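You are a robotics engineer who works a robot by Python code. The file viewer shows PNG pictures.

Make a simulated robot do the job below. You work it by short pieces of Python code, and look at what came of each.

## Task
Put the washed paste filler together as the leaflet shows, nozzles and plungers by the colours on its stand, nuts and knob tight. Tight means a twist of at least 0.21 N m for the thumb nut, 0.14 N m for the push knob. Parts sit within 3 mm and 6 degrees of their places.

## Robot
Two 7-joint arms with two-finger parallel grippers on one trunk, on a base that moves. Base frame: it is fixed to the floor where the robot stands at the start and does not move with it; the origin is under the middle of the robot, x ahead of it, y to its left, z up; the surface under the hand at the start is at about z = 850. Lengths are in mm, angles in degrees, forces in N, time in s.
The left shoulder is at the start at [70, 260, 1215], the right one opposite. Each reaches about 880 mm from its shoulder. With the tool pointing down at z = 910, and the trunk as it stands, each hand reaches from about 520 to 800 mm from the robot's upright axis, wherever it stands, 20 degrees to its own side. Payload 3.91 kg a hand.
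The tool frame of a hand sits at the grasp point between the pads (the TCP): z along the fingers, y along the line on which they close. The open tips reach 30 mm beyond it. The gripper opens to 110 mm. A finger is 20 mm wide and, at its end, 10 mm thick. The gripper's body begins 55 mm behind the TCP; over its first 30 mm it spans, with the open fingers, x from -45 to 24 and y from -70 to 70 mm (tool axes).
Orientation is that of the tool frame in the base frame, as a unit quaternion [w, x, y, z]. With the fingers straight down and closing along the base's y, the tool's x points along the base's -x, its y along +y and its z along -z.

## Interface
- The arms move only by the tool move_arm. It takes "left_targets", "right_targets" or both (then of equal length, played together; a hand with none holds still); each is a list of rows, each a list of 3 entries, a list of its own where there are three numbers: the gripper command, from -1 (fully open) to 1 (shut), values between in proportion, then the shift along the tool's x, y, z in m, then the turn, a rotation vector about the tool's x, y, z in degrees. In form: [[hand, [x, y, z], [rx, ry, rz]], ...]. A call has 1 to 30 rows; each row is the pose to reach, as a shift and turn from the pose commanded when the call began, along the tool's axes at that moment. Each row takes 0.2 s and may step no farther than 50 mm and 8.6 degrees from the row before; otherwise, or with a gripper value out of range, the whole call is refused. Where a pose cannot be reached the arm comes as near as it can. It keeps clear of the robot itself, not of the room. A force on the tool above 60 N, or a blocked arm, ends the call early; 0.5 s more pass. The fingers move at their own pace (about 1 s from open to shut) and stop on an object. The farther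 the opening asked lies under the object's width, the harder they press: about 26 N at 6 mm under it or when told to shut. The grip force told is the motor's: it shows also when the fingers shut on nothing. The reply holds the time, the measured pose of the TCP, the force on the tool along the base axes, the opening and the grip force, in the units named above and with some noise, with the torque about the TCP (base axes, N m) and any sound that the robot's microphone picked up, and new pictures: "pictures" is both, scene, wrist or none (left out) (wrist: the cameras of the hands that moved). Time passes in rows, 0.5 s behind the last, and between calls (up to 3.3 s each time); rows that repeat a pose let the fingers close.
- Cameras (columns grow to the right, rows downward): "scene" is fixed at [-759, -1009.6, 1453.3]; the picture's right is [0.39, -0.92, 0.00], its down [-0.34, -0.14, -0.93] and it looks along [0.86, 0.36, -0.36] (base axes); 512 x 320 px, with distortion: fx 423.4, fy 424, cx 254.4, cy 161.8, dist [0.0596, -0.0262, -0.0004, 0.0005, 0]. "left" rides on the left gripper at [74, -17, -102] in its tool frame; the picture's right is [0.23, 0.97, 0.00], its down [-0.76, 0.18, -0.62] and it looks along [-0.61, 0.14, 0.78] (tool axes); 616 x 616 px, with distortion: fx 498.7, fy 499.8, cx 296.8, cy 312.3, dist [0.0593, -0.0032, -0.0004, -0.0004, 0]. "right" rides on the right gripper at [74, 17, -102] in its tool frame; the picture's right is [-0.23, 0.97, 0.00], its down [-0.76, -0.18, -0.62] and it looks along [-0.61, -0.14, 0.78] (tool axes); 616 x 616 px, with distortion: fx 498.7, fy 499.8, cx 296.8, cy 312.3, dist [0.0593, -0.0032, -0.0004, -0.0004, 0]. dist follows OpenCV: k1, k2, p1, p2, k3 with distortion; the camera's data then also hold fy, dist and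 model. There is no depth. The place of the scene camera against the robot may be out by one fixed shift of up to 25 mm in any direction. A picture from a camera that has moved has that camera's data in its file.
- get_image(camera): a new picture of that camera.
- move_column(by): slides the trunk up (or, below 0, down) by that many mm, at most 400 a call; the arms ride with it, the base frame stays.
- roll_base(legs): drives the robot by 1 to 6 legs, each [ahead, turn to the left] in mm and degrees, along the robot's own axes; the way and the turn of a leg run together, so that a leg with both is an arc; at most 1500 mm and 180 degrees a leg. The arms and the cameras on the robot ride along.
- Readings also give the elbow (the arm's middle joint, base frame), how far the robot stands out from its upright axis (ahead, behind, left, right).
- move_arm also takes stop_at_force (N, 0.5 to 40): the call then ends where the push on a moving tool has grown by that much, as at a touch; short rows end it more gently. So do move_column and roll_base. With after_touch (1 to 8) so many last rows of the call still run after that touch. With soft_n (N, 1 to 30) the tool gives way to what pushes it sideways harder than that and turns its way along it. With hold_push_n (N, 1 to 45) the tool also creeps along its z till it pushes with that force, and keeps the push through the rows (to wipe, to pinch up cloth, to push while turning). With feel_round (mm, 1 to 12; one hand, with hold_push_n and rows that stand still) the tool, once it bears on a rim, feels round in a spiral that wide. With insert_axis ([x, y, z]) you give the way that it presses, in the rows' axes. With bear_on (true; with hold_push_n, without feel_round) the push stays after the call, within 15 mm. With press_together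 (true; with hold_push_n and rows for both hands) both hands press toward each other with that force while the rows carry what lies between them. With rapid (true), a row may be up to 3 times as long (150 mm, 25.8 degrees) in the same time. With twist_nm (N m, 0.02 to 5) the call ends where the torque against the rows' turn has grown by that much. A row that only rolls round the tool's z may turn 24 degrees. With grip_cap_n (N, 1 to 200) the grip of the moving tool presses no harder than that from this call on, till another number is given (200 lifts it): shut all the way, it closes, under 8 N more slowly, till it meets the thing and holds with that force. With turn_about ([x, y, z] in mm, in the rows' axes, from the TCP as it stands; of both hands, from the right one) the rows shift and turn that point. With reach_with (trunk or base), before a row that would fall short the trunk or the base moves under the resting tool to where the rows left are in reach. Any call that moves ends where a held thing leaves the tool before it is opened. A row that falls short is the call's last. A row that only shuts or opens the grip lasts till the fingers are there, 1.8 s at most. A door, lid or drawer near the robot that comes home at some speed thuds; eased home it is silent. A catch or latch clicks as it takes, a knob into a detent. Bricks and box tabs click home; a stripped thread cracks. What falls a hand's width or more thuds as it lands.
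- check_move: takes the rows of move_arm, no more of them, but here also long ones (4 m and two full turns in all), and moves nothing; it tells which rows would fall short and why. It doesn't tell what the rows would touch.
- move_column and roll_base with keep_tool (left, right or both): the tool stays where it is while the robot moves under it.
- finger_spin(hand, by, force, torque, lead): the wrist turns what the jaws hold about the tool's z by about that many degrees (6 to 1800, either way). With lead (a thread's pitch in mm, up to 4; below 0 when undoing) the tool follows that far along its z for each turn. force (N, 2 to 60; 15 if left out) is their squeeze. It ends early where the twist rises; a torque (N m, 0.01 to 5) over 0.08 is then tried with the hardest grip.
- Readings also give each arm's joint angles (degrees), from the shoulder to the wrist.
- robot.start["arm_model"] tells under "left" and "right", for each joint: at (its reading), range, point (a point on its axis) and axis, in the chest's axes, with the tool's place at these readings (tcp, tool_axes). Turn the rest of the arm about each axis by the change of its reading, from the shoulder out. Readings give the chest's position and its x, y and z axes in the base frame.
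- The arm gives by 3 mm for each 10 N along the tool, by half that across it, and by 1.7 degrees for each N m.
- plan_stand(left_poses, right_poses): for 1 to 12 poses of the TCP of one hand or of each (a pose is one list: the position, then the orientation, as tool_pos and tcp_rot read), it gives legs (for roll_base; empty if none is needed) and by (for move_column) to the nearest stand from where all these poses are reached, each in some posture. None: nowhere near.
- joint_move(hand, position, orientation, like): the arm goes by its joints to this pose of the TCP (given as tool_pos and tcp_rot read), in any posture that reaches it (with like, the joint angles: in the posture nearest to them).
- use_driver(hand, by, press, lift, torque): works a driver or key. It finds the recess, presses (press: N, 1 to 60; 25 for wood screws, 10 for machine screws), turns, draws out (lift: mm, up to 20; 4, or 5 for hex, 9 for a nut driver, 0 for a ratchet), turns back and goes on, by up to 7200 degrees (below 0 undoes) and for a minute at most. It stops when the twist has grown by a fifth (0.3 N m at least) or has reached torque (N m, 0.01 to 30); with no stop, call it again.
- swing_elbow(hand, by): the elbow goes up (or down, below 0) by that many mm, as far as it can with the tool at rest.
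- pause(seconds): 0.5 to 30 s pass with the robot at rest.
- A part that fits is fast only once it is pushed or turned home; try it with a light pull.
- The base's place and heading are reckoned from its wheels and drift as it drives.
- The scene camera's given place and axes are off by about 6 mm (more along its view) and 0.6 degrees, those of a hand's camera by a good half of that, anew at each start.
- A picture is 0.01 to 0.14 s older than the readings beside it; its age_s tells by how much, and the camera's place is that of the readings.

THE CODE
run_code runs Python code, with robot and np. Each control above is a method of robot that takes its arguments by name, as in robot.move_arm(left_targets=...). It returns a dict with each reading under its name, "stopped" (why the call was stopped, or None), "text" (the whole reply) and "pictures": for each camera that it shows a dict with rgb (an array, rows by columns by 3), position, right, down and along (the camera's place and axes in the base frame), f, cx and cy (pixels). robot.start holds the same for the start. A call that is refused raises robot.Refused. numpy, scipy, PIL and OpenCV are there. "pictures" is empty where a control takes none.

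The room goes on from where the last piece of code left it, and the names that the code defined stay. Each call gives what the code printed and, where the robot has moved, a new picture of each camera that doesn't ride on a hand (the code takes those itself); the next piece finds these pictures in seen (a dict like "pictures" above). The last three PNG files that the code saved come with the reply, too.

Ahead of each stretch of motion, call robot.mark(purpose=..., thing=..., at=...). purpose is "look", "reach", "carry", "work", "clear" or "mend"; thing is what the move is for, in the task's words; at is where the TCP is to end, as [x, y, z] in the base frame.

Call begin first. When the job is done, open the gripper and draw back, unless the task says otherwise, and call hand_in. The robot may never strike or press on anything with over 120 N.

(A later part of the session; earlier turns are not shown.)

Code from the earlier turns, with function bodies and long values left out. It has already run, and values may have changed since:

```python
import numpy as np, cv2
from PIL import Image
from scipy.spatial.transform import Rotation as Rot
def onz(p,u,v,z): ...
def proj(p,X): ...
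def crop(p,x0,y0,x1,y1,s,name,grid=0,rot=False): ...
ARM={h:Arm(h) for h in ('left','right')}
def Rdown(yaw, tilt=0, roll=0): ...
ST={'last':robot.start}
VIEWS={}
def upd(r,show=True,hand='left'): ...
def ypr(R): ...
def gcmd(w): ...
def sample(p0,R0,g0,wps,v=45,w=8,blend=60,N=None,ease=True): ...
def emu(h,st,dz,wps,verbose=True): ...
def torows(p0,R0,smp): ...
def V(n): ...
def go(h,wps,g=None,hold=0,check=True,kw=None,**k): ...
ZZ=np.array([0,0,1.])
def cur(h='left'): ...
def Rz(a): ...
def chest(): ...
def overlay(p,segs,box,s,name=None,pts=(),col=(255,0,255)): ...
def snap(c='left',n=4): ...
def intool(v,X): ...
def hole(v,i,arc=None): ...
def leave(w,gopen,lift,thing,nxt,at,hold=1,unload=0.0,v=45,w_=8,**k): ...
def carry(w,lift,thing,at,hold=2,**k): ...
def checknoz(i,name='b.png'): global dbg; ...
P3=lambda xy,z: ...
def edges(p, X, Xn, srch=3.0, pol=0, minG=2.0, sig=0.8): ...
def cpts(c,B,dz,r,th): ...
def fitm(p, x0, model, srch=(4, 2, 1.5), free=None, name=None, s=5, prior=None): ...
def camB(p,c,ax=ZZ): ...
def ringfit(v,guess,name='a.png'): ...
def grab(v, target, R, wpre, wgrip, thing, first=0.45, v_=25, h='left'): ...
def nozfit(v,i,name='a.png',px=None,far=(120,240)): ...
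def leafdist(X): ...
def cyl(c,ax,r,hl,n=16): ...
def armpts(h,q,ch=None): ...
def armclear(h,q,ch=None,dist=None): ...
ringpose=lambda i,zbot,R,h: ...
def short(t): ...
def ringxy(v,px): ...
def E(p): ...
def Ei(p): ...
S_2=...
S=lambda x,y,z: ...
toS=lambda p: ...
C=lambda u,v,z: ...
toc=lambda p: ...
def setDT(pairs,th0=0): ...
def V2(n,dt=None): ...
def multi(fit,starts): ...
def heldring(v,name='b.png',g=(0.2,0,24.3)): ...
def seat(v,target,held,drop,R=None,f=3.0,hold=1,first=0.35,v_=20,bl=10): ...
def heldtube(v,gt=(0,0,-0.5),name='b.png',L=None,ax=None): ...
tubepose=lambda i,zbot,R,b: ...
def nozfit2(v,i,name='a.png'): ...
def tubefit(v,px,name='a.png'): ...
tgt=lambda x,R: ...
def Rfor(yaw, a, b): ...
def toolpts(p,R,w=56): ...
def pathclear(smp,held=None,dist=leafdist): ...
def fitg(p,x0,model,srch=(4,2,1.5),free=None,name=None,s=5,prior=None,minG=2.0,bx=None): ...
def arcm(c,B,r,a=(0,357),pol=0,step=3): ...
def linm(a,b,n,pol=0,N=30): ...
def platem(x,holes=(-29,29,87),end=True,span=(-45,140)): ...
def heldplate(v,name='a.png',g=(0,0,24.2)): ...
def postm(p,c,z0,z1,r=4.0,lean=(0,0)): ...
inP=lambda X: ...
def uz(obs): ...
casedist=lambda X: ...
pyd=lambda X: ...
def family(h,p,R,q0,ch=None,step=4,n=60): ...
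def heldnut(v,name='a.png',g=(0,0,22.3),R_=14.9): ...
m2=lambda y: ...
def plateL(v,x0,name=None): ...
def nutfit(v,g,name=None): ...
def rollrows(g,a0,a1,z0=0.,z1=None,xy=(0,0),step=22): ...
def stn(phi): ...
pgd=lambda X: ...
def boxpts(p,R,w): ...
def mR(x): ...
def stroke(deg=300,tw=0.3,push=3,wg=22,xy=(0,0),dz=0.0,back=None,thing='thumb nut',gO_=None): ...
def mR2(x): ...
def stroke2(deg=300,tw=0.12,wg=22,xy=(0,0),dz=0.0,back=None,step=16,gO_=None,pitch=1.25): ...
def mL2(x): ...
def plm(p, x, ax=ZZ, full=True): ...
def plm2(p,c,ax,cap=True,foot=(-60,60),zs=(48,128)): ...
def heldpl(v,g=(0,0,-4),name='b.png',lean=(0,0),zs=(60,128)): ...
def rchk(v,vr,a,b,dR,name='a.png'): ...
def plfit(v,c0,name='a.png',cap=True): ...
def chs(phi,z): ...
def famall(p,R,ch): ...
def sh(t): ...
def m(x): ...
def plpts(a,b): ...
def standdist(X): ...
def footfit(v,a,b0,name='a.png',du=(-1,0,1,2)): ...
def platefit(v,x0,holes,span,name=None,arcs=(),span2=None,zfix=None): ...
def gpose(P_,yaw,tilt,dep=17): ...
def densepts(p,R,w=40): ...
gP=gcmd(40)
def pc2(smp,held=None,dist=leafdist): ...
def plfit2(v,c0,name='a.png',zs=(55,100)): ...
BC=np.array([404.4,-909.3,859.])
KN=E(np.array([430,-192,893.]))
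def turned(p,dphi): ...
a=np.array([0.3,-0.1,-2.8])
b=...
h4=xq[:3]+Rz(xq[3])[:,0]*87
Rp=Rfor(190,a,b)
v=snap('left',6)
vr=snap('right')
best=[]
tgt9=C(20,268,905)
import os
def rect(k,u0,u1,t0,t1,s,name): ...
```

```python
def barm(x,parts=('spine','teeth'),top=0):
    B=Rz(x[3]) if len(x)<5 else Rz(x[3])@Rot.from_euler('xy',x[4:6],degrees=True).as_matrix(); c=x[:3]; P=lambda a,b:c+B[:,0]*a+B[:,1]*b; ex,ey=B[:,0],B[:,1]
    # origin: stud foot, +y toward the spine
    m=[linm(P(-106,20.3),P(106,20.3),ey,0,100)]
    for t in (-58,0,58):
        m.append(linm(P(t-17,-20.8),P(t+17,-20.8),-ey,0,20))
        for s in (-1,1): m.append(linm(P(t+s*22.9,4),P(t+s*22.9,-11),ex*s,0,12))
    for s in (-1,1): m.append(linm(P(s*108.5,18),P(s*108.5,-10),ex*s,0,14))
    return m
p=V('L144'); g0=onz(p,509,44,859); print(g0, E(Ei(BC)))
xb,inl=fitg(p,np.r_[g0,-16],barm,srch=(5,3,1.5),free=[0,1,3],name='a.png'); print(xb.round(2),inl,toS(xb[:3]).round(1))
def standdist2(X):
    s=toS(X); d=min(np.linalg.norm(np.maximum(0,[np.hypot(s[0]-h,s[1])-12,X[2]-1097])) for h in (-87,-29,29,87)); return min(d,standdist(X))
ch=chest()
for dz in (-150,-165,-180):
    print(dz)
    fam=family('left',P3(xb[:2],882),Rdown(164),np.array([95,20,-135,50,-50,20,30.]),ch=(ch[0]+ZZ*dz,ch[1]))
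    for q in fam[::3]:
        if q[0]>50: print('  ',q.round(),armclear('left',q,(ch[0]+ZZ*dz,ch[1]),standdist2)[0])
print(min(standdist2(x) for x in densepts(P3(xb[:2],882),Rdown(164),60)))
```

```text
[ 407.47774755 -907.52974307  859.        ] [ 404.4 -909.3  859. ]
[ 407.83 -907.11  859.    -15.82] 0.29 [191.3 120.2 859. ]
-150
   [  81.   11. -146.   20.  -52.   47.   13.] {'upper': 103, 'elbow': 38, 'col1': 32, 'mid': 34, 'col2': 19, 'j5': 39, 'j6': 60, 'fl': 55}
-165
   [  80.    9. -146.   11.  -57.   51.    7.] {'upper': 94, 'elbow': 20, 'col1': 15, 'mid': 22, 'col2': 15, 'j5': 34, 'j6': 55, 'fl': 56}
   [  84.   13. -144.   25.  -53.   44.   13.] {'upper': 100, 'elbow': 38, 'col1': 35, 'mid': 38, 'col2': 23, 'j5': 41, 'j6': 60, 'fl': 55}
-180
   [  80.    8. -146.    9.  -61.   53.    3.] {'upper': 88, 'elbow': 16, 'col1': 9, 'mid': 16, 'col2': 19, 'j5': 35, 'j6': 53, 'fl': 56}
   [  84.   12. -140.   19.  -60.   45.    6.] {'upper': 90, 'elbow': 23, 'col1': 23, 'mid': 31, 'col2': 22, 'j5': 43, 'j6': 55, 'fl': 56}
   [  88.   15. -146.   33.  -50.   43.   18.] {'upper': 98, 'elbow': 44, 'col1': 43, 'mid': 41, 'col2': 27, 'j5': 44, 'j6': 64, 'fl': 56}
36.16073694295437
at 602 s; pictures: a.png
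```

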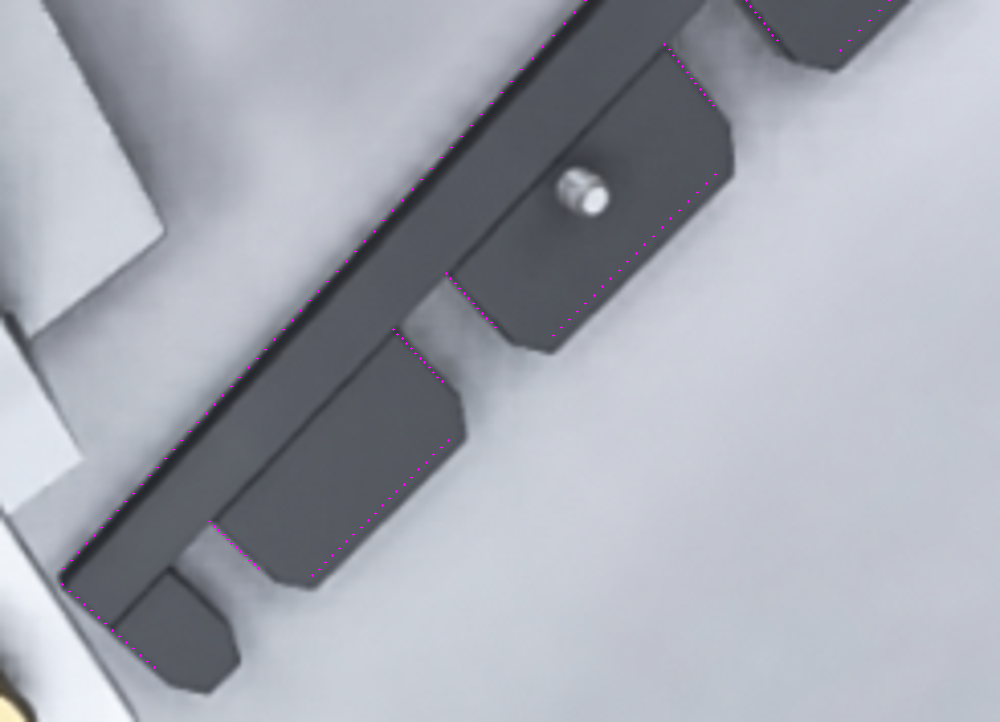

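```python
ch=chest(); Bb=Rz(-15.9); BC=np.array([407.0,-908.5,859.])
def barpose(s,tilt,zt=852.8):
    R=Rdown(164.1,tilt); low=np.array([-10*np.sign(-tilt) if tilt else 0,0,30.]); 
    # lowest corner of the pad at zt; contact patch centred on the grip point
    cen=np.array([low[0]*min(1,abs(tilt)/45),0,28.]); p=BC+Bb[:,0]*s-R@cen; p[2]=zt-(R@low)[2]; return p,R
for s,tilt in ((0,0),(0,-10),(0,-20),(0,-30),(-58,0),(-58,-10)):
    p_,R=barpose(s,tilt); print('s',s,'tilt',tilt,p_.round())
    for dz in (0,-40,-80,-120,-150):
        c2=(ch[0]+ZZ*dz,ch[1]); qq,e=ARM['left'].ik(c2[1].T@(p_-c2[0]),c2[1].T@R,np.array([88,15,-135,40,-50,35,20.]),marg=1)
        if e>1: continue
        fam=family('left',p_,R,qq,ch=c2); fam=[q for q in fam if q[0]>60 and q[4]<-35]
        for q in (fam[:1]+fam[-1:]): 
            d=armclear('left',q,c2,standdist2)[0]; print('   ',dz,q.round(),min(d.values()),min(d,key=d.get))
```

```text
s 0 tilt 0 [ 407. -908.  883.]
s 0 tilt -10 [ 404. -908.  884.]
    -120 [  74.    5. -146.    8.  -56.   40.   10.] 21 col2
    -120 [  81.   10. -146.   26.  -50.   33.   20.] 30 j5
    -150 [  76.    4. -142.    3.  -64.   39.    1.] 23 j6
    -150 [  87.   13. -146.   37.  -50.   30.   23.] 32 j5
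s 0 tilt -20 [ 402. -907.  884.]
    -120 [  72.    1. -138.    3.  -63.   24.    3.] 16 j6
    -120 [  82.    9. -146.   34.  -53.   20.   24.] 11 j6
    -150 [ 62.  17. -30.  32. -66. -73. -39.] 0 elbow
    -150 [  88.   10. -146.   42.  -54.   19.   26.] 11 j6
s 0 tilt -30 [ 399. -906.  884.]
    -120 [ 62.  16. -49.  32. -60. -68. -32.] 0 col1
    -120 [  81.    5. -146.   34.  -58.   10.   26.] 9 j6
    -150 [ 61.  17. -41.  37. -66. -75. -30.] 0 elbow
    -150 [  86.    7. -146.   42.  -59.    9.   29.] 8 j6
s -58 tilt 0 [ 351. -893.  883.]
    -80 [  71.    4. -146.    8.  -49.   48.   16.] 16 j6
    -80 [  77.    9. -146.   27.  -42.   40.   26.] 20 j6
    -120 [  73.    2. -138.    3.  -63.   44.    2.] 17 j6
    -120 [  85.   12. -146.   41.  -42.   36.   30.] 23 j6
    -150 [  77.    3. -126.    3.  -72.   35.   -7.] 21 j6
    -150 [  90.   14. -146.   47.  -43.   35.   31.] 24 j6
s -58 tilt -10 [ 349. -892.  884.]
    -80 [  69.   -1. -141.    3.  -59.   35.    9.] 16 j6
    -80 [  80.    7. -146.   35.  -47.   27.   29.] 9 j6
    -120 [ 60.  14. -26.  29. -69. -69. -37.] 0 col1
    -120 [  87.   10. -146.   46.  -47.   25.   32.] 9 j6
    -150 [ 60.  13. -16.  32. -75. -78. -34.] 0 elbow
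    -150 [  91.   11. -146.   51.  -48.   24.   34.] 9 j6
at 602 s; pictures: none, as the robot has not moved
```

```python
for z in (0,200,300,700):
    print(z,onz(V('L141'),57,342,z).round(),onz(V('L130'),45,365,z).round(),onz(V('L125'),256,385,z).round())
ims=[np.asarray(V(k)['rgb']) for k in ('L141','L130','L125','L128','L144','L121')]
Image.fromarray(np.vstack([np.hstack([i[:460] for i in ims[:3]]),np.hstack([i[:460] for i in ims[3:]])])).save('a.png')
crop(seen['scene'],0,0,256,320,3,'b.png')
```

```text
0 [-1161. -1414.     0.] [-839.  -52.    0.] [-822. -279.    0.]
200 [ -933. -1297.   200.] [-612. -134.  200.] [-624. -364.  200.]
300 [ -819. -1239.   300.] [-499. -176.  300.] [-525. -406.  300.]
700 [ -364. -1007.   700.] [ -45. -341.  700.] [-127. -576.  700.]
at 602 s; pictures: a.png, b.png
```

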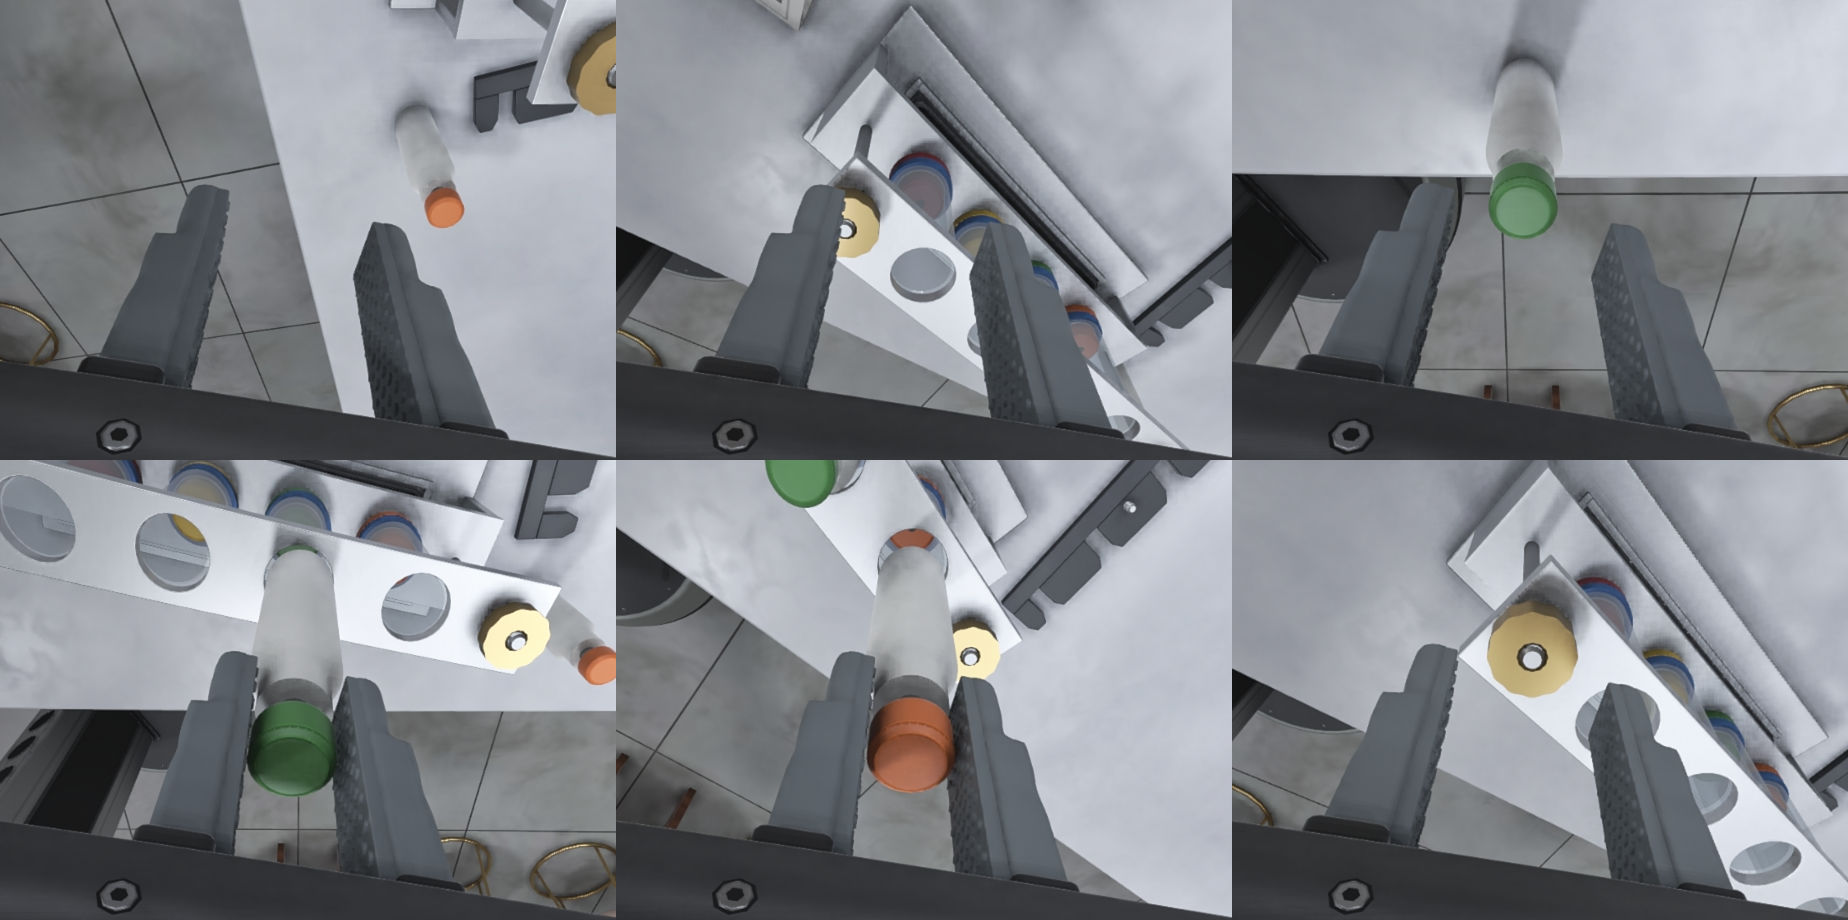

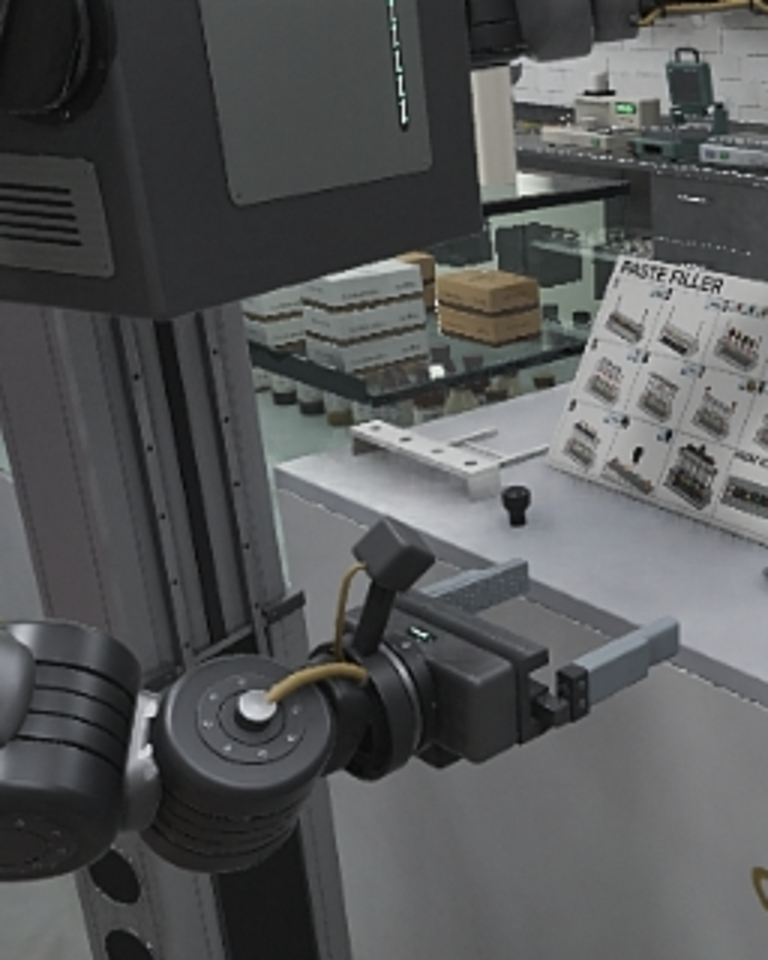

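```python
def ring(c,r,z): 
    t=np.radians(np.arange(0,360,1.5)); return np.c_[c[0]+r*np.cos(t),c[1]+r*np.sin(t),np.full(len(t),z)]
def vis(p,X):
    d=(X-np.array(p['position'])); d/=np.linalg.norm(d,axis=1)[:,None]; return X[d@np.array(p['along'])>0.72]
p=V('L144'); overlay(p,[vis(p,ring((9,-227.5),284,z)) for z in (30,150,300)],(0,40,200,240),4.5,'a.png')
p=V('L125'); overlay(p,[vis(p,ring((9,-229),284,z)) for z in (30,150,300)],(0,150,260,380),3.8,'b.png')
p=V('L145'); crop(p,0,0,616,460,1.5,'c.png')
print(robot.start['text'][:1500])
```

```text
clock: 0.0
left_tool_pos: [452.0, -67.4, 1202.6]
left_tcp_rot: [0.0, 0.0, 1.0, 0.0]
left_contact_force: [-0.5, -0.6, -0.5]
left_wrist_torque: [0.02, 0.01, 0.0]
left_gripper_width: 110.0
left_grip_force: 0.1
left_joint angles: [142.7, -11.7, -117.6, 85.5, -52.1, 54.1, -166.8]
left_elbow: [303.3, 158.5, 1494.3]
right_tool_pos: [371.4, -430.6, 1195.8]
right_tcp_rot: [0.0, 0.001, 1.0, 0.0]
right_contact_force: [0.0, -0.2, 0.2]
right_wrist_torque: [0.02, 0.01, -0.01]
right_gripper_width: 109.9
right_grip_force: 0.1
right_joint angles: [-8.1, 134.2, 22.2, 121.7, -70.9, 41.2, 141.2]
right_elbow: [136.7, -523.8, 1478.6]
trunk travel left (down, up): [-725.0, 215.0]
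robot x, y, heading: [0.0, 0.9, -0.3]
stands out: [502.0, 284.0, 327.0, 607.0]
chest position: [0.3, 0.2, 1215.0]
chest axes: [[1.0, 0.0, -0.0001], [0.0, 1.0, 0.0002], [0.0001, -0.0002, 1.0]]
at 602 s; pictures: a.png, b.png, c.png
```

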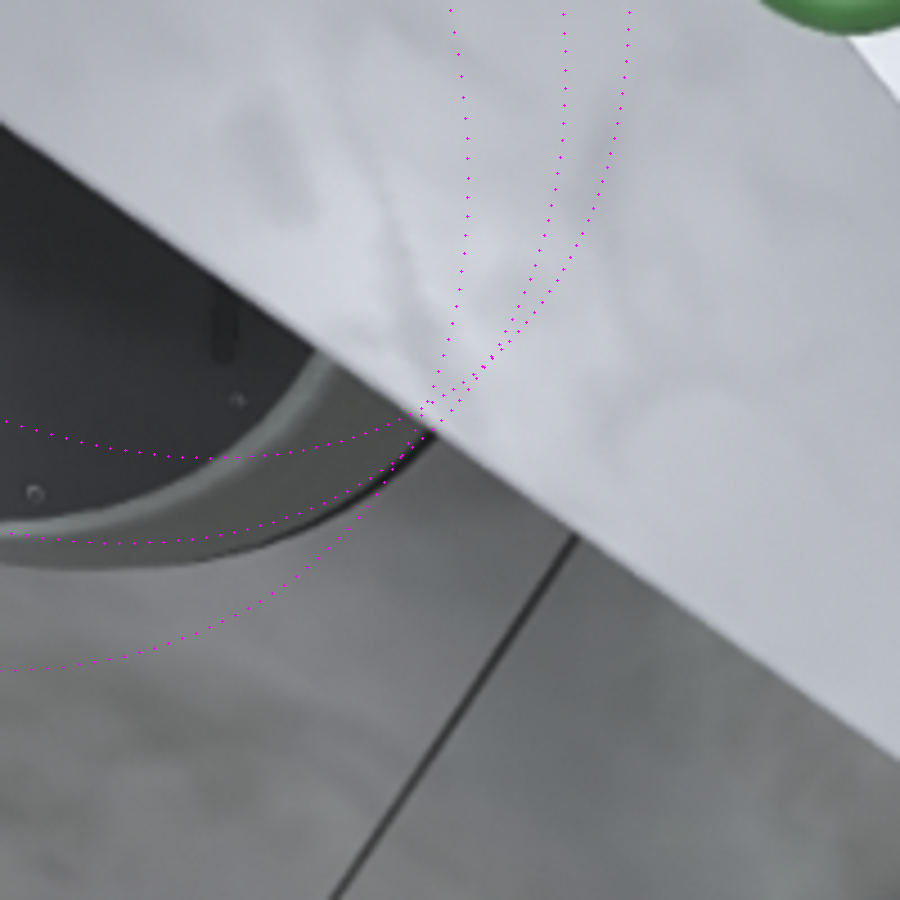

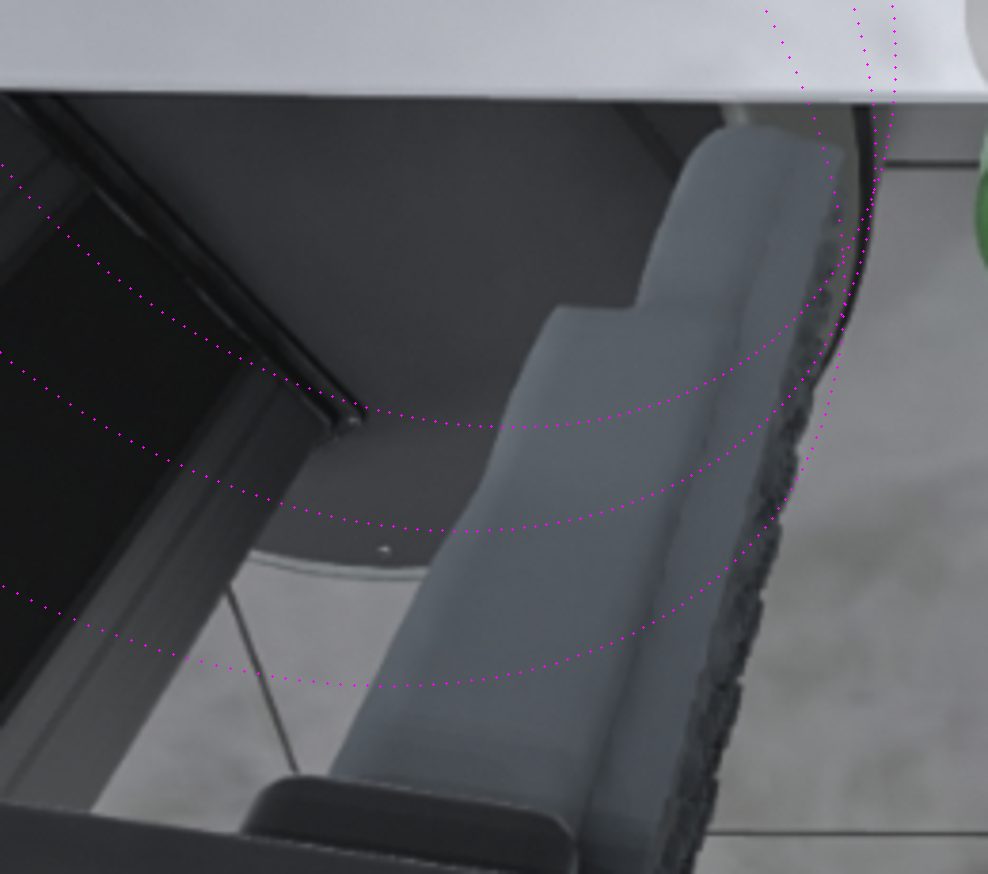

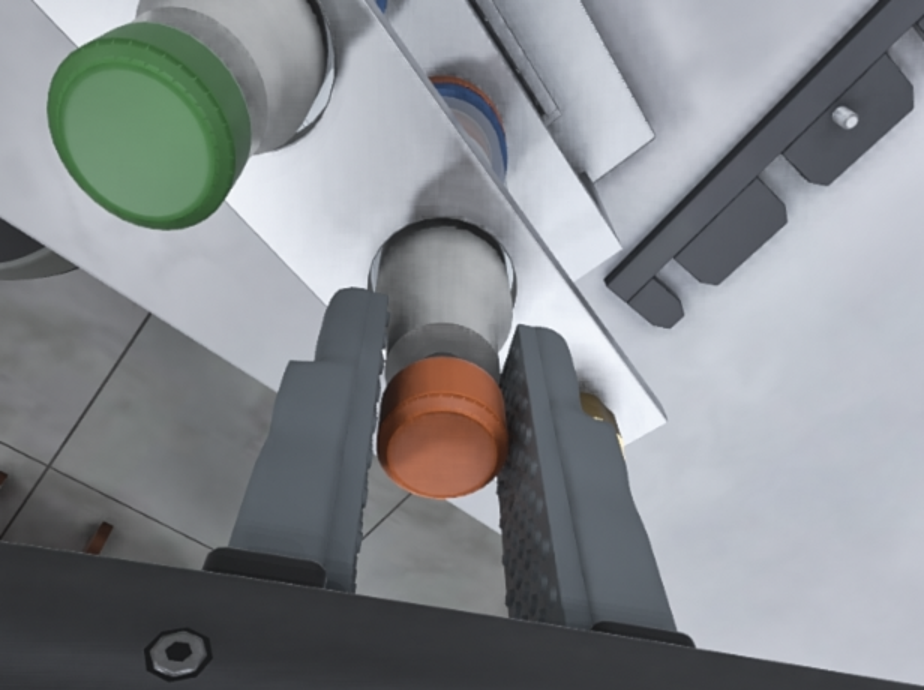

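```python
def drive(st,legs,n=30):
    x,y,h=st; out=[st]
    for d,t in legs:
        for i in range(n):
            h+=t/n/2; x+=d/n*np.cos(np.radians(h)); y+=d/n*np.sin(np.radians(h)); h+=t/n/2; out.append((x,y,h))
    return out
st0=tuple(ST['last']['robot x, y, heading']); print(st0,toc(np.array([st0[0],st0[1],0])))
p_=P3(BC[:2],883); R=Rdown(164.1)
for legs in ([[-70,-10],[0,-21]],[[-130,-31],[150,0]],[[-130,-31],[200,0]],[[-130,-31],[250,0]],[[-130,-31],[320,0]],[[-110,-26],[200,0]]):
    st=drive(st0,legs)[-1]; c2=(np.array([st[0],st[1],1433.]),Rz(st[2]))
    print(legs,np.round(st),toc(np.array([st[0],st[1],0])).round(),sh(emu('left',st,0,[(P3(BC[:2],1130),R),(P3(BC[:2],1000),R),(p_,R),(P3(BC[:2],1160),R)])))
    qq,e=ARM['left'].ik(c2[1].T@(p_-c2[0]),c2[1].T@R,np.array([88,45,-130,50,-40,25,50.]),marg=1)
    if e>1: print('   no ik'); continue
    fam=[q for q in family('left',p_,R,qq,ch=c2) if q[0]>60]
    for q in (fam[:1]+fam[-1:]): 
        d=armclear('left',q,c2,standdist2)[0]; print('   ',q.round(),min(d.values()),min(d,key=d.get))
```

```text
(9.0, -227.5, -88.6) [-213.29754662 -314.09251271]
[[-70, -10], [0, -21]] [  13. -158. -120.] [-145. -331.] ok
   no ik
[[-130, -31], [150, 0]] [ -34. -233. -120.] [-232. -353.] ok
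    [  60.   60. -129.   44.  -28.   27.   21.] 57 fl
    [  66.   58. -146.   47.  -15.   29.   33.] 57 fl
[[-130, -31], [200, 0]] [ -59. -277. -120.] [-281. -364.] 4|5|28.0/0.0
    [  60.   67. -129.   56.  -25.   20.   20.] 57 fl
    [  67.   65. -146.   57.  -14.   22.   30.] 57 fl
[[-130, -31], [250, 0]] [ -83. -320. -120.] [-329. -374.] ok
    [  62.   72. -136.   64.  -18.   17.   22.] 57 fl
    [  67.   70. -146.   65.  -13.   17.   26.] 57 fl
[[-130, -31], [320, 0]] [-118. -381. -120.] [-398. -389.] ok
    [  60.   78. -139.   71.  -11.   12.   20.] 57 fl
    [  64.   77. -146.   71.   -9.   13.   22.] 57 fl
[[-110, -26], [200, 0]] [ -52. -303. -115.] [-303. -350.] ok
    [  62.   65. -123.   61.  -32.   14.   16.] 57 fl
    [  72.   61. -146.   63.  -19.   17.   28.] 57 fl
at 602 s; pictures: scene
```

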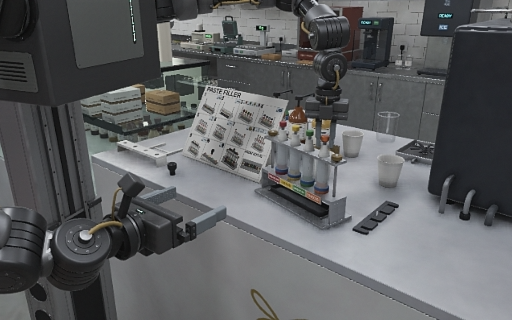

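```python
R=Rdown(164.1); R2_=Rdown(240.7)
def ride(p,s0,s1): return Rz(s1[2]-s0[2])@(np.array(p,float)-[s0[0],s0[1],0])+[s1[0],s1[1],0]
for legs in ([[-100,-12],[60,-8]],[[-100,-12],[60,-8],[30,0]],[[-100,-12],[60,-8],[60,0]],[[-100,-12],[60,-8],[90,0]],[[-100,-12],[60,-8],[130,0]],[[-100,-12],[90,-14]],[[-100,-12],[130,-14]]):
    tr=drive(st0,legs); st=tr[-1]; c2=(np.array([st[0],st[1],1433.]),Rz(st[2])); vs=[toc(np.array([s[0],s[1],0]))[1] for s in tr[30:]]
    pa=ride(P3(cur()[0][:2],1150),st0,st)
    pick=[(pa,Rdown(185+st[2]-st0[2])),(P3(BC[:2],1090),R),(P3(BC[:2],950),R),(P3(BC[:2],882),R)]
    place=[(P3(BC[:2],1000),R),(P3(BC[:2],1150),R),(S(100,0,1160),Rdown(205)),(S(0,-55,1150),R2_),(S(0,-50,1104),R2_),(S(0,0,1104),R2_),(S(0,0,1150),R2_)]
    print(legs,np.round(st),toc(np.array([st[0],st[1],0])).round(),round(max(vs)),sh(emu('left',st,0,pick)),'|',sh(emu('left',st,0,pick+place)),'|',sh(emu('left',st,-30,pick+place)))
    qq,e=ARM['left'].ik(c2[1].T@(p_-c2[0]),c2[1].T@R,np.array([70,45,-130,40,-30,25,30.]),marg=1)
    if e>1: print('   no ik'); continue
    fam=[q for q in family('left',p_,R,qq,ch=c2) if q[0]>50]
    for q in (fam[:1]+fam[-1:]): 
        d=armclear('left',q,c2,standdist2)[0]; print('   ',q.round(),min(d.values()),min(d,key=d.get))
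```

```text
[[-100, -12], [60, -8]] [   2. -186. -109.] [-176. -333.] -333 4|3|23.0/0.0 | 4|3|23.0/0.0 | 11|3, 5|5.0/0.0
   no ik
[[-100, -12], [60, -8], [30, 0]] [  -8. -214. -109.] [-206. -334.] -333 ok | 11|5|17.0/0.0 | 8, 11|3, 5|12.0/4.0
    [  55.   30. -141.    3.  -30.   52.   23.] 26 col2
    [  64.   36. -146.   25.  -23.   41.   32.] 45 j5
[[-100, -12], [60, -8], [60, 0]] [ -17. -243. -109.] [-236. -335.] -333 ok | 8|3, 5|25.0/7.0 | 8, 9, 10, 11|3, 5|58.0/18.0
    [  56.   32. -110.    3.  -54.   33.  -10.] 48 j6
    [  70.   42. -146.   42.  -23.   30.   31.] 57 fl
[[-100, -12], [60, -8], [90, 0]] [ -27. -271. -109.] [-266. -335.] -333 ok | 8, 9, 10, 11|3, 5|70.0/21.0 | 8, 9, 10, 11|3, 5|104.0/33.0
    [ 51.  50. -78.  36. -59.   0. -13.] 48 j6
    [  73.   47. -146.   52.  -23.   24.   30.] 57 fl
[[-100, -12], [60, -8], [130, 0]] [ -40. -309. -109.] [-306. -336.] -333 ok | 7, 8, 9, 10, 11|3, 5|28.0/8.0 | 7, 8, 9, 10, 11|3, 5|69.0/18.0
    [ 52.  58. -92.  55. -51.   3.   1.] 53 j6
    [  75.   53. -146.   62.  -22.   16.   29.] 57 fl
[[-100, -12], [90, -14]] [ -10. -214. -115.] [-206. -337.] -334 ok | 8, 9, 10, 11|3, 5|97.0/30.0 | 7, 8, 9, 10, 11|3, 5|21.0/5.0
    [  53.   37. -119.    3.  -45.   43.    2.] 45 col2
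    [  66.   47. -146.   37.  -19.   35.   34.] 55 j5
[[-100, -12], [130, -14]] [ -22. -252. -115.] [-246. -337.] -332 ok | 7, 8, 9, 10, 11|3, 5|51.0/13.0 | 7, 8, 9, 10, 11|3, 5|89.0/23.0
    [ 50.  56. -88.  39. -53.   9.  -5.] 50 j6
    [  70.   53. -146.   52.  -20.   25.   31.] 57 fl
at 602 s; pictures: scene
```

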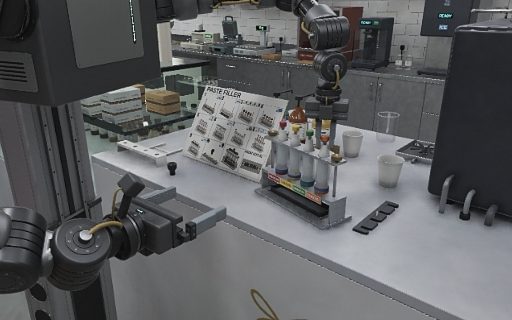

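```python
K1=S(150,35,1150); K2=S(130,-40,1165)
for legs in ([[-120,-15],[150,-6]],[[-130,-14],[165,-7]],[[-140,-14],[175,-7]],[[-140,-16],[180,-4]]):
    tr=drive(st0,legs); st=tr[-1]; vs=[toc(np.array([s[0],s[1],0]))[1] for s in tr[30:]]
    pick=[(K1,Rdown(175)),(P3(BC[:2],1080),R),(P3(BC[:2],950),R),(P3(BC[:2],882),R),(P3(BC[:2],1000),R),(P3(BC[:2],1150),R),(K2,Rdown(215))]
    print(legs,np.round(st),toc(np.array([st[0],st[1],0])).round(),round(max(vs)),sh(emu('left',st,0,pick)),sh(emu('left',tr[30],0,[(K1,Rdown(175))])))
    for dphi in (26,32,40):
        s2=(st[0],st[1],st[2]+dphi)
        place=[(K2,Rdown(215)),(S(0,-55,1150),R2_),(S(0,-50,1104),R2_),(S(0,0,1104),R2_),(S(0,0,1150),R2_)]
        Rk=Rdown(270)
        kn=[(S(-135,10,1135),R2_),(C(-230,260,1060),R2_),(C(-110,200,980),Rk),(P3(KN[:2],950),Rk),(P3(KN[:2],895),Rk),(P3(KN[:2],925),Rk),(C(-110,190,960),Rk),(C(-230,250,1050),Rk),(S(-150,0,1160),Rdown(260)),(S(0,0,1165),Rdown(260)),(S(0,0,1130),Rdown(260))]
        print('    ',dphi,round(s2[2]),sh(emu('left',s2,0,place)),sh(emu('left',s2,0,place+kn)),sh(emu('left',s2,-20,place+kn)))
```

```text
[[-120, -15], [150, -6]] [ -21. -252. -110.] [-246. -335.] -334 ok ok
     26 -84 ok 9, 10, 11|2, 3|13.0/0.0 10, 11|2, 3|51.0/0.0
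     32 -78 ok ok ok
     40 -70 ok ok ok
[[-130, -14], [165, -7]] [ -24. -257. -110.] [-251. -337.] -336 ok ok
     26 -84 ok 9, 10, 11|2, 3|13.0/0.0 10, 11|2, 3|51.0/0.0
     32 -78 ok ok ok
     40 -70 ok ok ok
[[-140, -14], [175, -7]] [ -26. -257. -110.] [-251. -339.] -338 ok ok
     26 -84 ok 9, 10, 11|2, 3|12.0/0.0 10, 11, 14|2, 3|47.0/0.0
     32 -78 ok ok ok
     40 -70 ok ok ok
[[-140, -16], [180, -4]] [ -26. -261. -109.] [-256. -338.] -337 ok ok
     26 -83 ok 9, 10, 11|2, 3|10.0/0.0 10, 11|2, 3|46.0/0.0
     32 -77 ok ok ok
     40 -69 ok ok ok
at 602 s; pictures: scene
```

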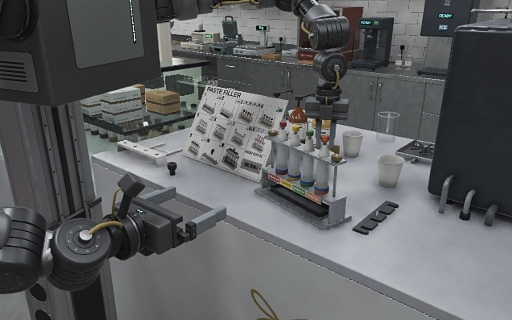

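```python
gB=gcmd(62)
r=leave([(K1,Rdown(172),gB)],gP,55,'orange plunger','push bar',P3(BC[:2],883),hold=0)
vr=snap('right'); crop(V(vr),80,0,360,200,3.6,'c.png',grid=20)
r=upd(robot.roll_base(legs=[[-130,-14],[165,-7]],keep_tool='left')); ST['epoch']=8
print(r['robot x, y, heading'],r['text'][-200:])
v=snap('left'); print(v); crop(V(v),0,0,616,616,1.5,'a.png')
```

```text
t=604.3 stop=None left p=[ 353.9 -828.7 1152.5] ytr=[172.15, -0.12, -0.02] F=[0.8, 0.7, 0.2] T=[0.01, -0.02, -0.04] w=62.5 g=0.0 q=[104.3, 30.5, -125.1, 77.8, -65.4, 17.6, 38.1] chest z=1433.6
t=611.1 stop=None left p=[ 357.5 -822.5 1154. ] ytr=[172.39, 0.06, 0.2] F=[0.0, 0.2, -0.5] T=[0.0, 0.0, -0.01] w=62.5 g=0.1 q=[118.9, 74.2, -130.9, 104.5, -75.5, 3.9, 39.8] chest z=1432.4
[-25.8, -256.2, -109.3] 56.2, -109.3]
stands out: [505.0, 284.0, 691.0, 663.0]
chest position: [-22.6, -253.7, 1432.4]
chest axes: [[-0.3315, -0.9434, -0.0001], [0.9434, -0.3315, 0.0001], [-0.0001, 0.0, 1.0]]
stops so far: 2
L147
at 611 s; pictures: scene, c.png, a.png
```

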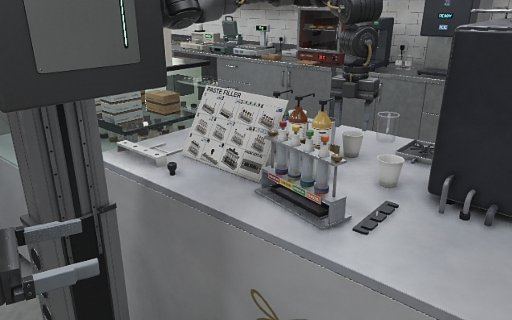

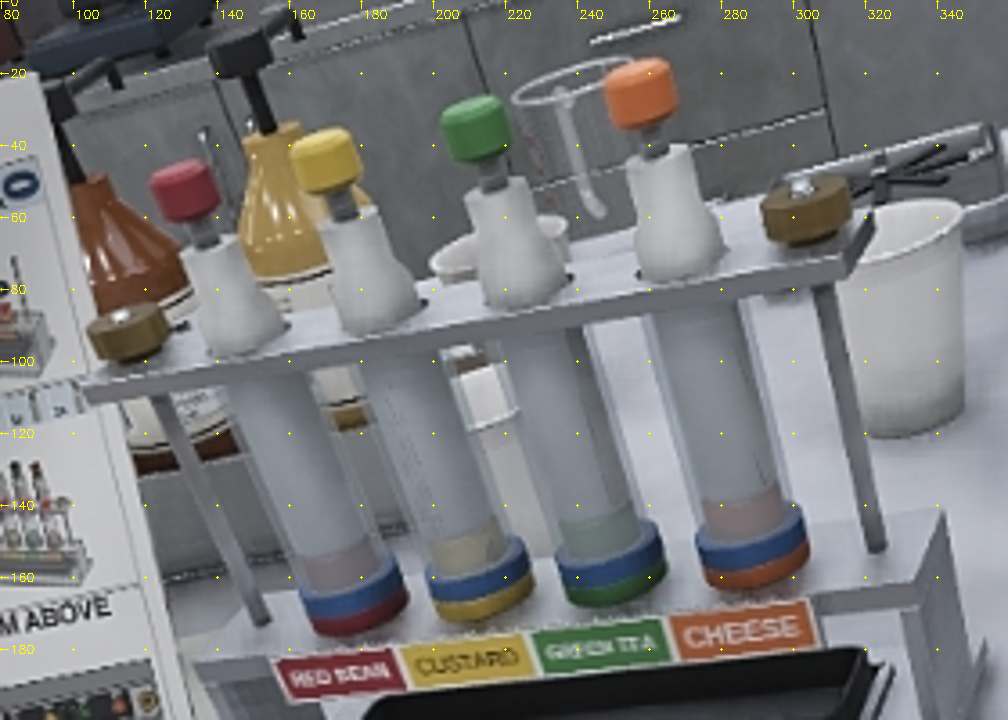

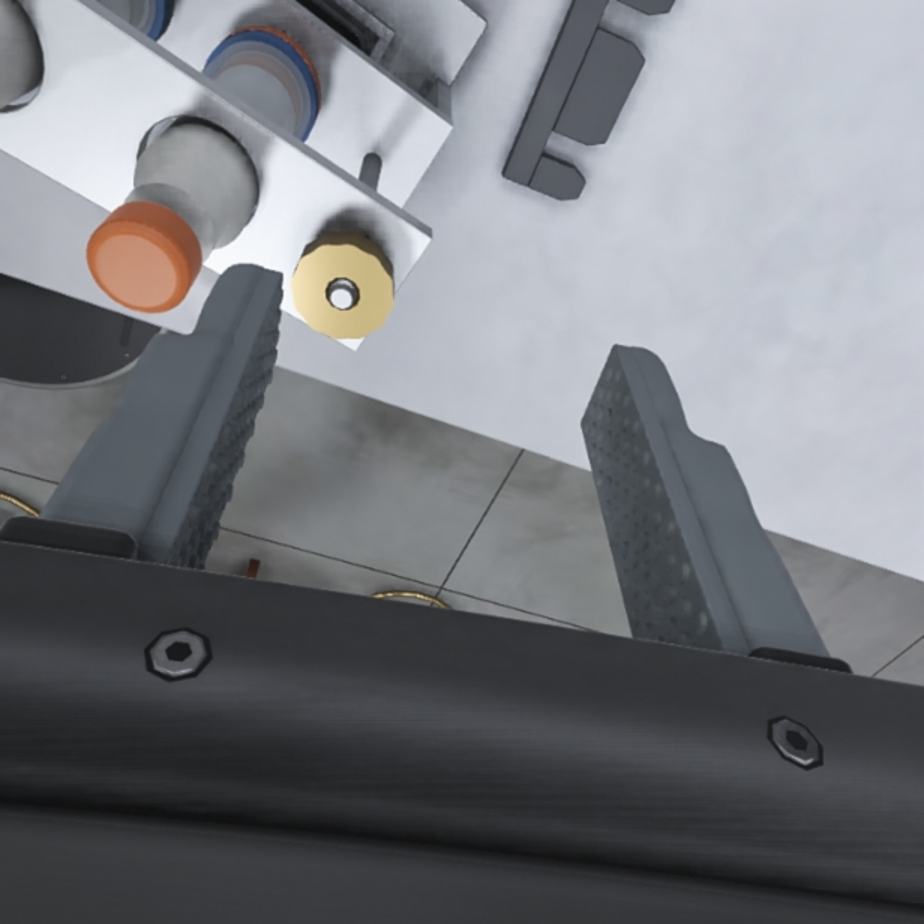

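```python
v='L147'; p=V(v)
BC2=Ei(BC)
xn,inl=nutfit(v,onz(p,229,194,1051.3),'a.png'); print(xn.round(2),inl,S(135,0,1051))
pe=onz(p,335,116,859); print('bar end corner',pe, BC+Rz(-15.9)@np.array([-108.5,20.3,0]))
setDT([(S_2(135,0,1051),xn)]); BC=E(BC2); print(BC, BC+Rz(-15.9)@np.array([-108.5,20.3,0]))
R=Rdown(164.1); p0,R0=cur()
w=[(P3(BC[:2],1075),R,gB,50),(P3(BC[:2],925),R,gB)]
smp=sample(p0,R0,gB,w,v=42,w=8); print(pc2(smp,dist=standdist2))
print(sh(robot.check_move(left_targets=torows(p0,R0,smp+[(P3(BC[:2],881),R,gB)]))['text']))
print(armclear('left',np.array(ST['last']['left_joint angles']),None,standdist2)[0])
```

```text
[ 331.53 -795.72 1049.57] 0.69 [ 330.66335127 -799.19259181 1051.        ]
bar end corner [ 311.03093656 -857.92071841  859.        ] [ 308.21244005 -859.25207619  859.        ]
DT [ 0.47 -0.68  1.21] [ 0.1 -0.1 -0.2  0.4]
[ 408.35695895 -904.83675147  859.        ] [ 309.569399   -855.58882766  859.        ]
[30. 49. 58. 69. 75. 60. 56. 55. 55.]
ok
{'upper': 318, 'elbow': 306, 'col1': 313, 'mid': 316, 'col2': 286, 'j5': 279, 'j6': 207, 'fl': 151}
at 611 s; pictures: scene, a.png
```

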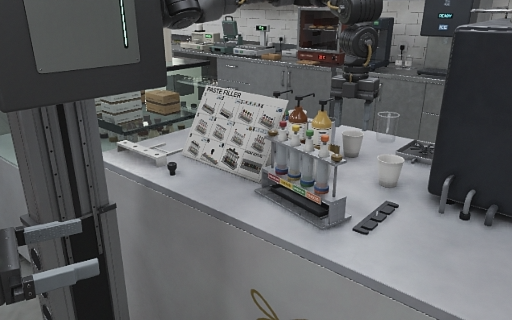

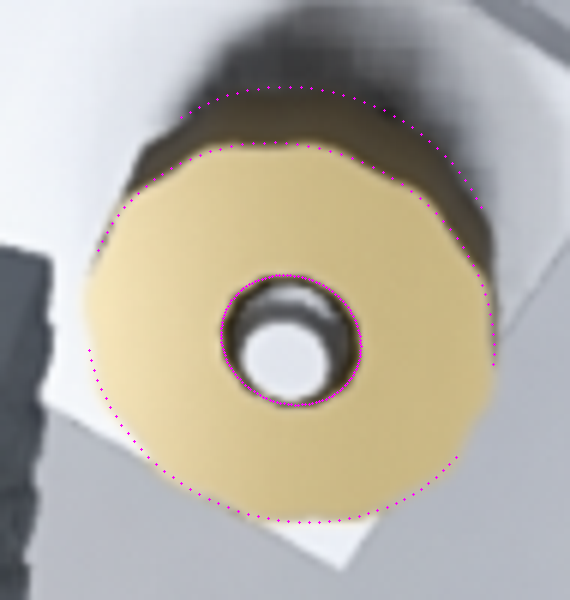

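```python
BC=BC+np.array([0.5,-1.5,0])
w=[(P3(BC[:2],1075),R,gB,50),(P3(BC[:2],925),R,gB)]
r=go('left',w,v=40,hold=2)
print(armclear('left',np.array(r['left_joint angles']),None,standdist2)[0])
v=snap('left',6); print(v); crop(V(v),0,0,616,420,1.6,'a.png',grid=40)
crop(seen['scene'],256,40,456,240,4,'b.png')
```

```text
t=613.6 stop=None left p=[ 410.8 -905.8  925.6] ytr=[164.01, -0.2, 0.2] F=[0.4, 0.9, 0.0] T=[0.01, 0.0, -0.01] w=62.5 g=0.0 q=[71.4, 54.4, -121.4, 53.3, -44.5, 15.9, 12.2] chest z=1432.5
{'upper': 209, 'elbow': 161, 'col1': 148, 'mid': 136, 'col2': 114, 'j5': 98, 'j6': 81, 'fl': 62}
L148
at 614 s; pictures: scene, a.png, b.png
```

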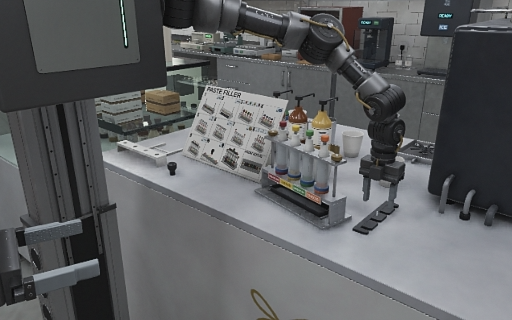

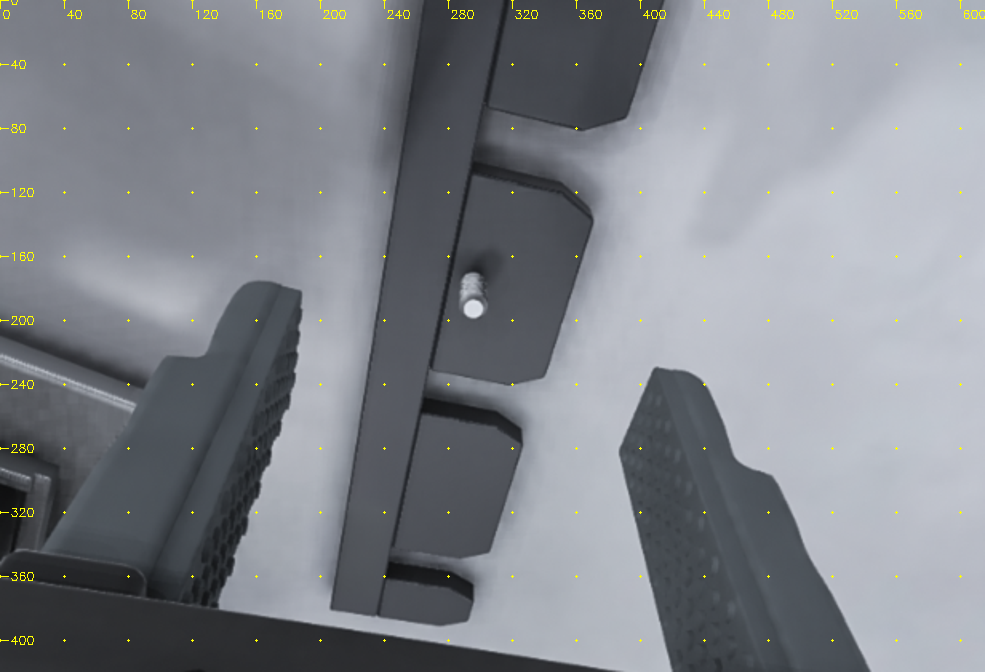

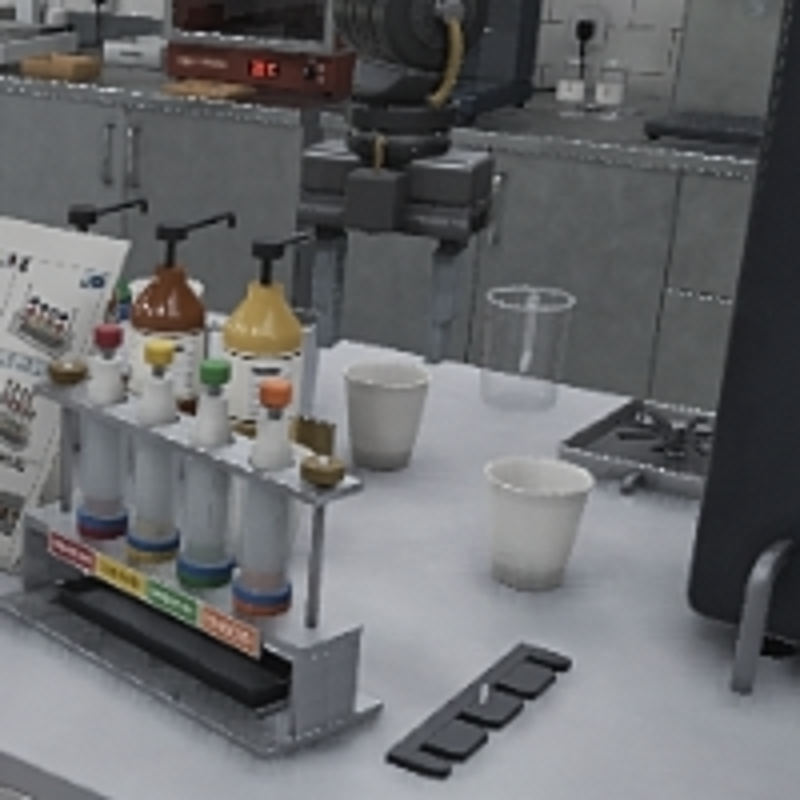

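```python
p=V(v)
def barm2(x,dims,teeth=(-58,0,58),sp=(-106,60),end=True,Rb=None):
    B=Rz(x[3]) if Rb is None else Rb; c=x[:3]; P=lambda a,b:c+B[:,0]*a+B[:,1]*b; ex,ey=B[:,0],B[:,1]
    ys,yt,hw,L=dims; cam=B.T@(np.array(p['position'])-c)
    m=[linm(P(sp[0],ys),P(sp[1],ys),ey,1,100)]
    for t in teeth:
        m.append(linm(P(t-17,yt),P(t+(17 if t<cam[0]-30 else 5),yt),-ey,1,25))
        m.append(linm(P(t-hw,4),P(t-hw,-11),-ex,1,25))
    if end: m.append(linm(P(-L,18),P(-L,-10),-ex,1,25))
    return m
g0=onz(p,295,178,859); print(g0)
f=lambda x:barm2(x[:4],x[4:])
xb,inl=fitg(p,np.r_[g0,-16,20,-23,23,108.5],f,srch=(8,4,2,1.5),name='a.png',free=[0,2,3,4,5,6,7]); print(xb.round(2),inl,intool(v,xb[:3]).round(2))
# stud and side face
crop(p,265,95,385,255,6,'b.png',grid=20)
```

```text
[ 412.97856778 -906.41080619  859.        ]
[ 430.62 -906.41  856.58  -15.59   14.92  -27.01   40.87  127.79] 0.68 [18.84 -5.42 68.77]
at 614 s; pictures: a.png, b.png
```

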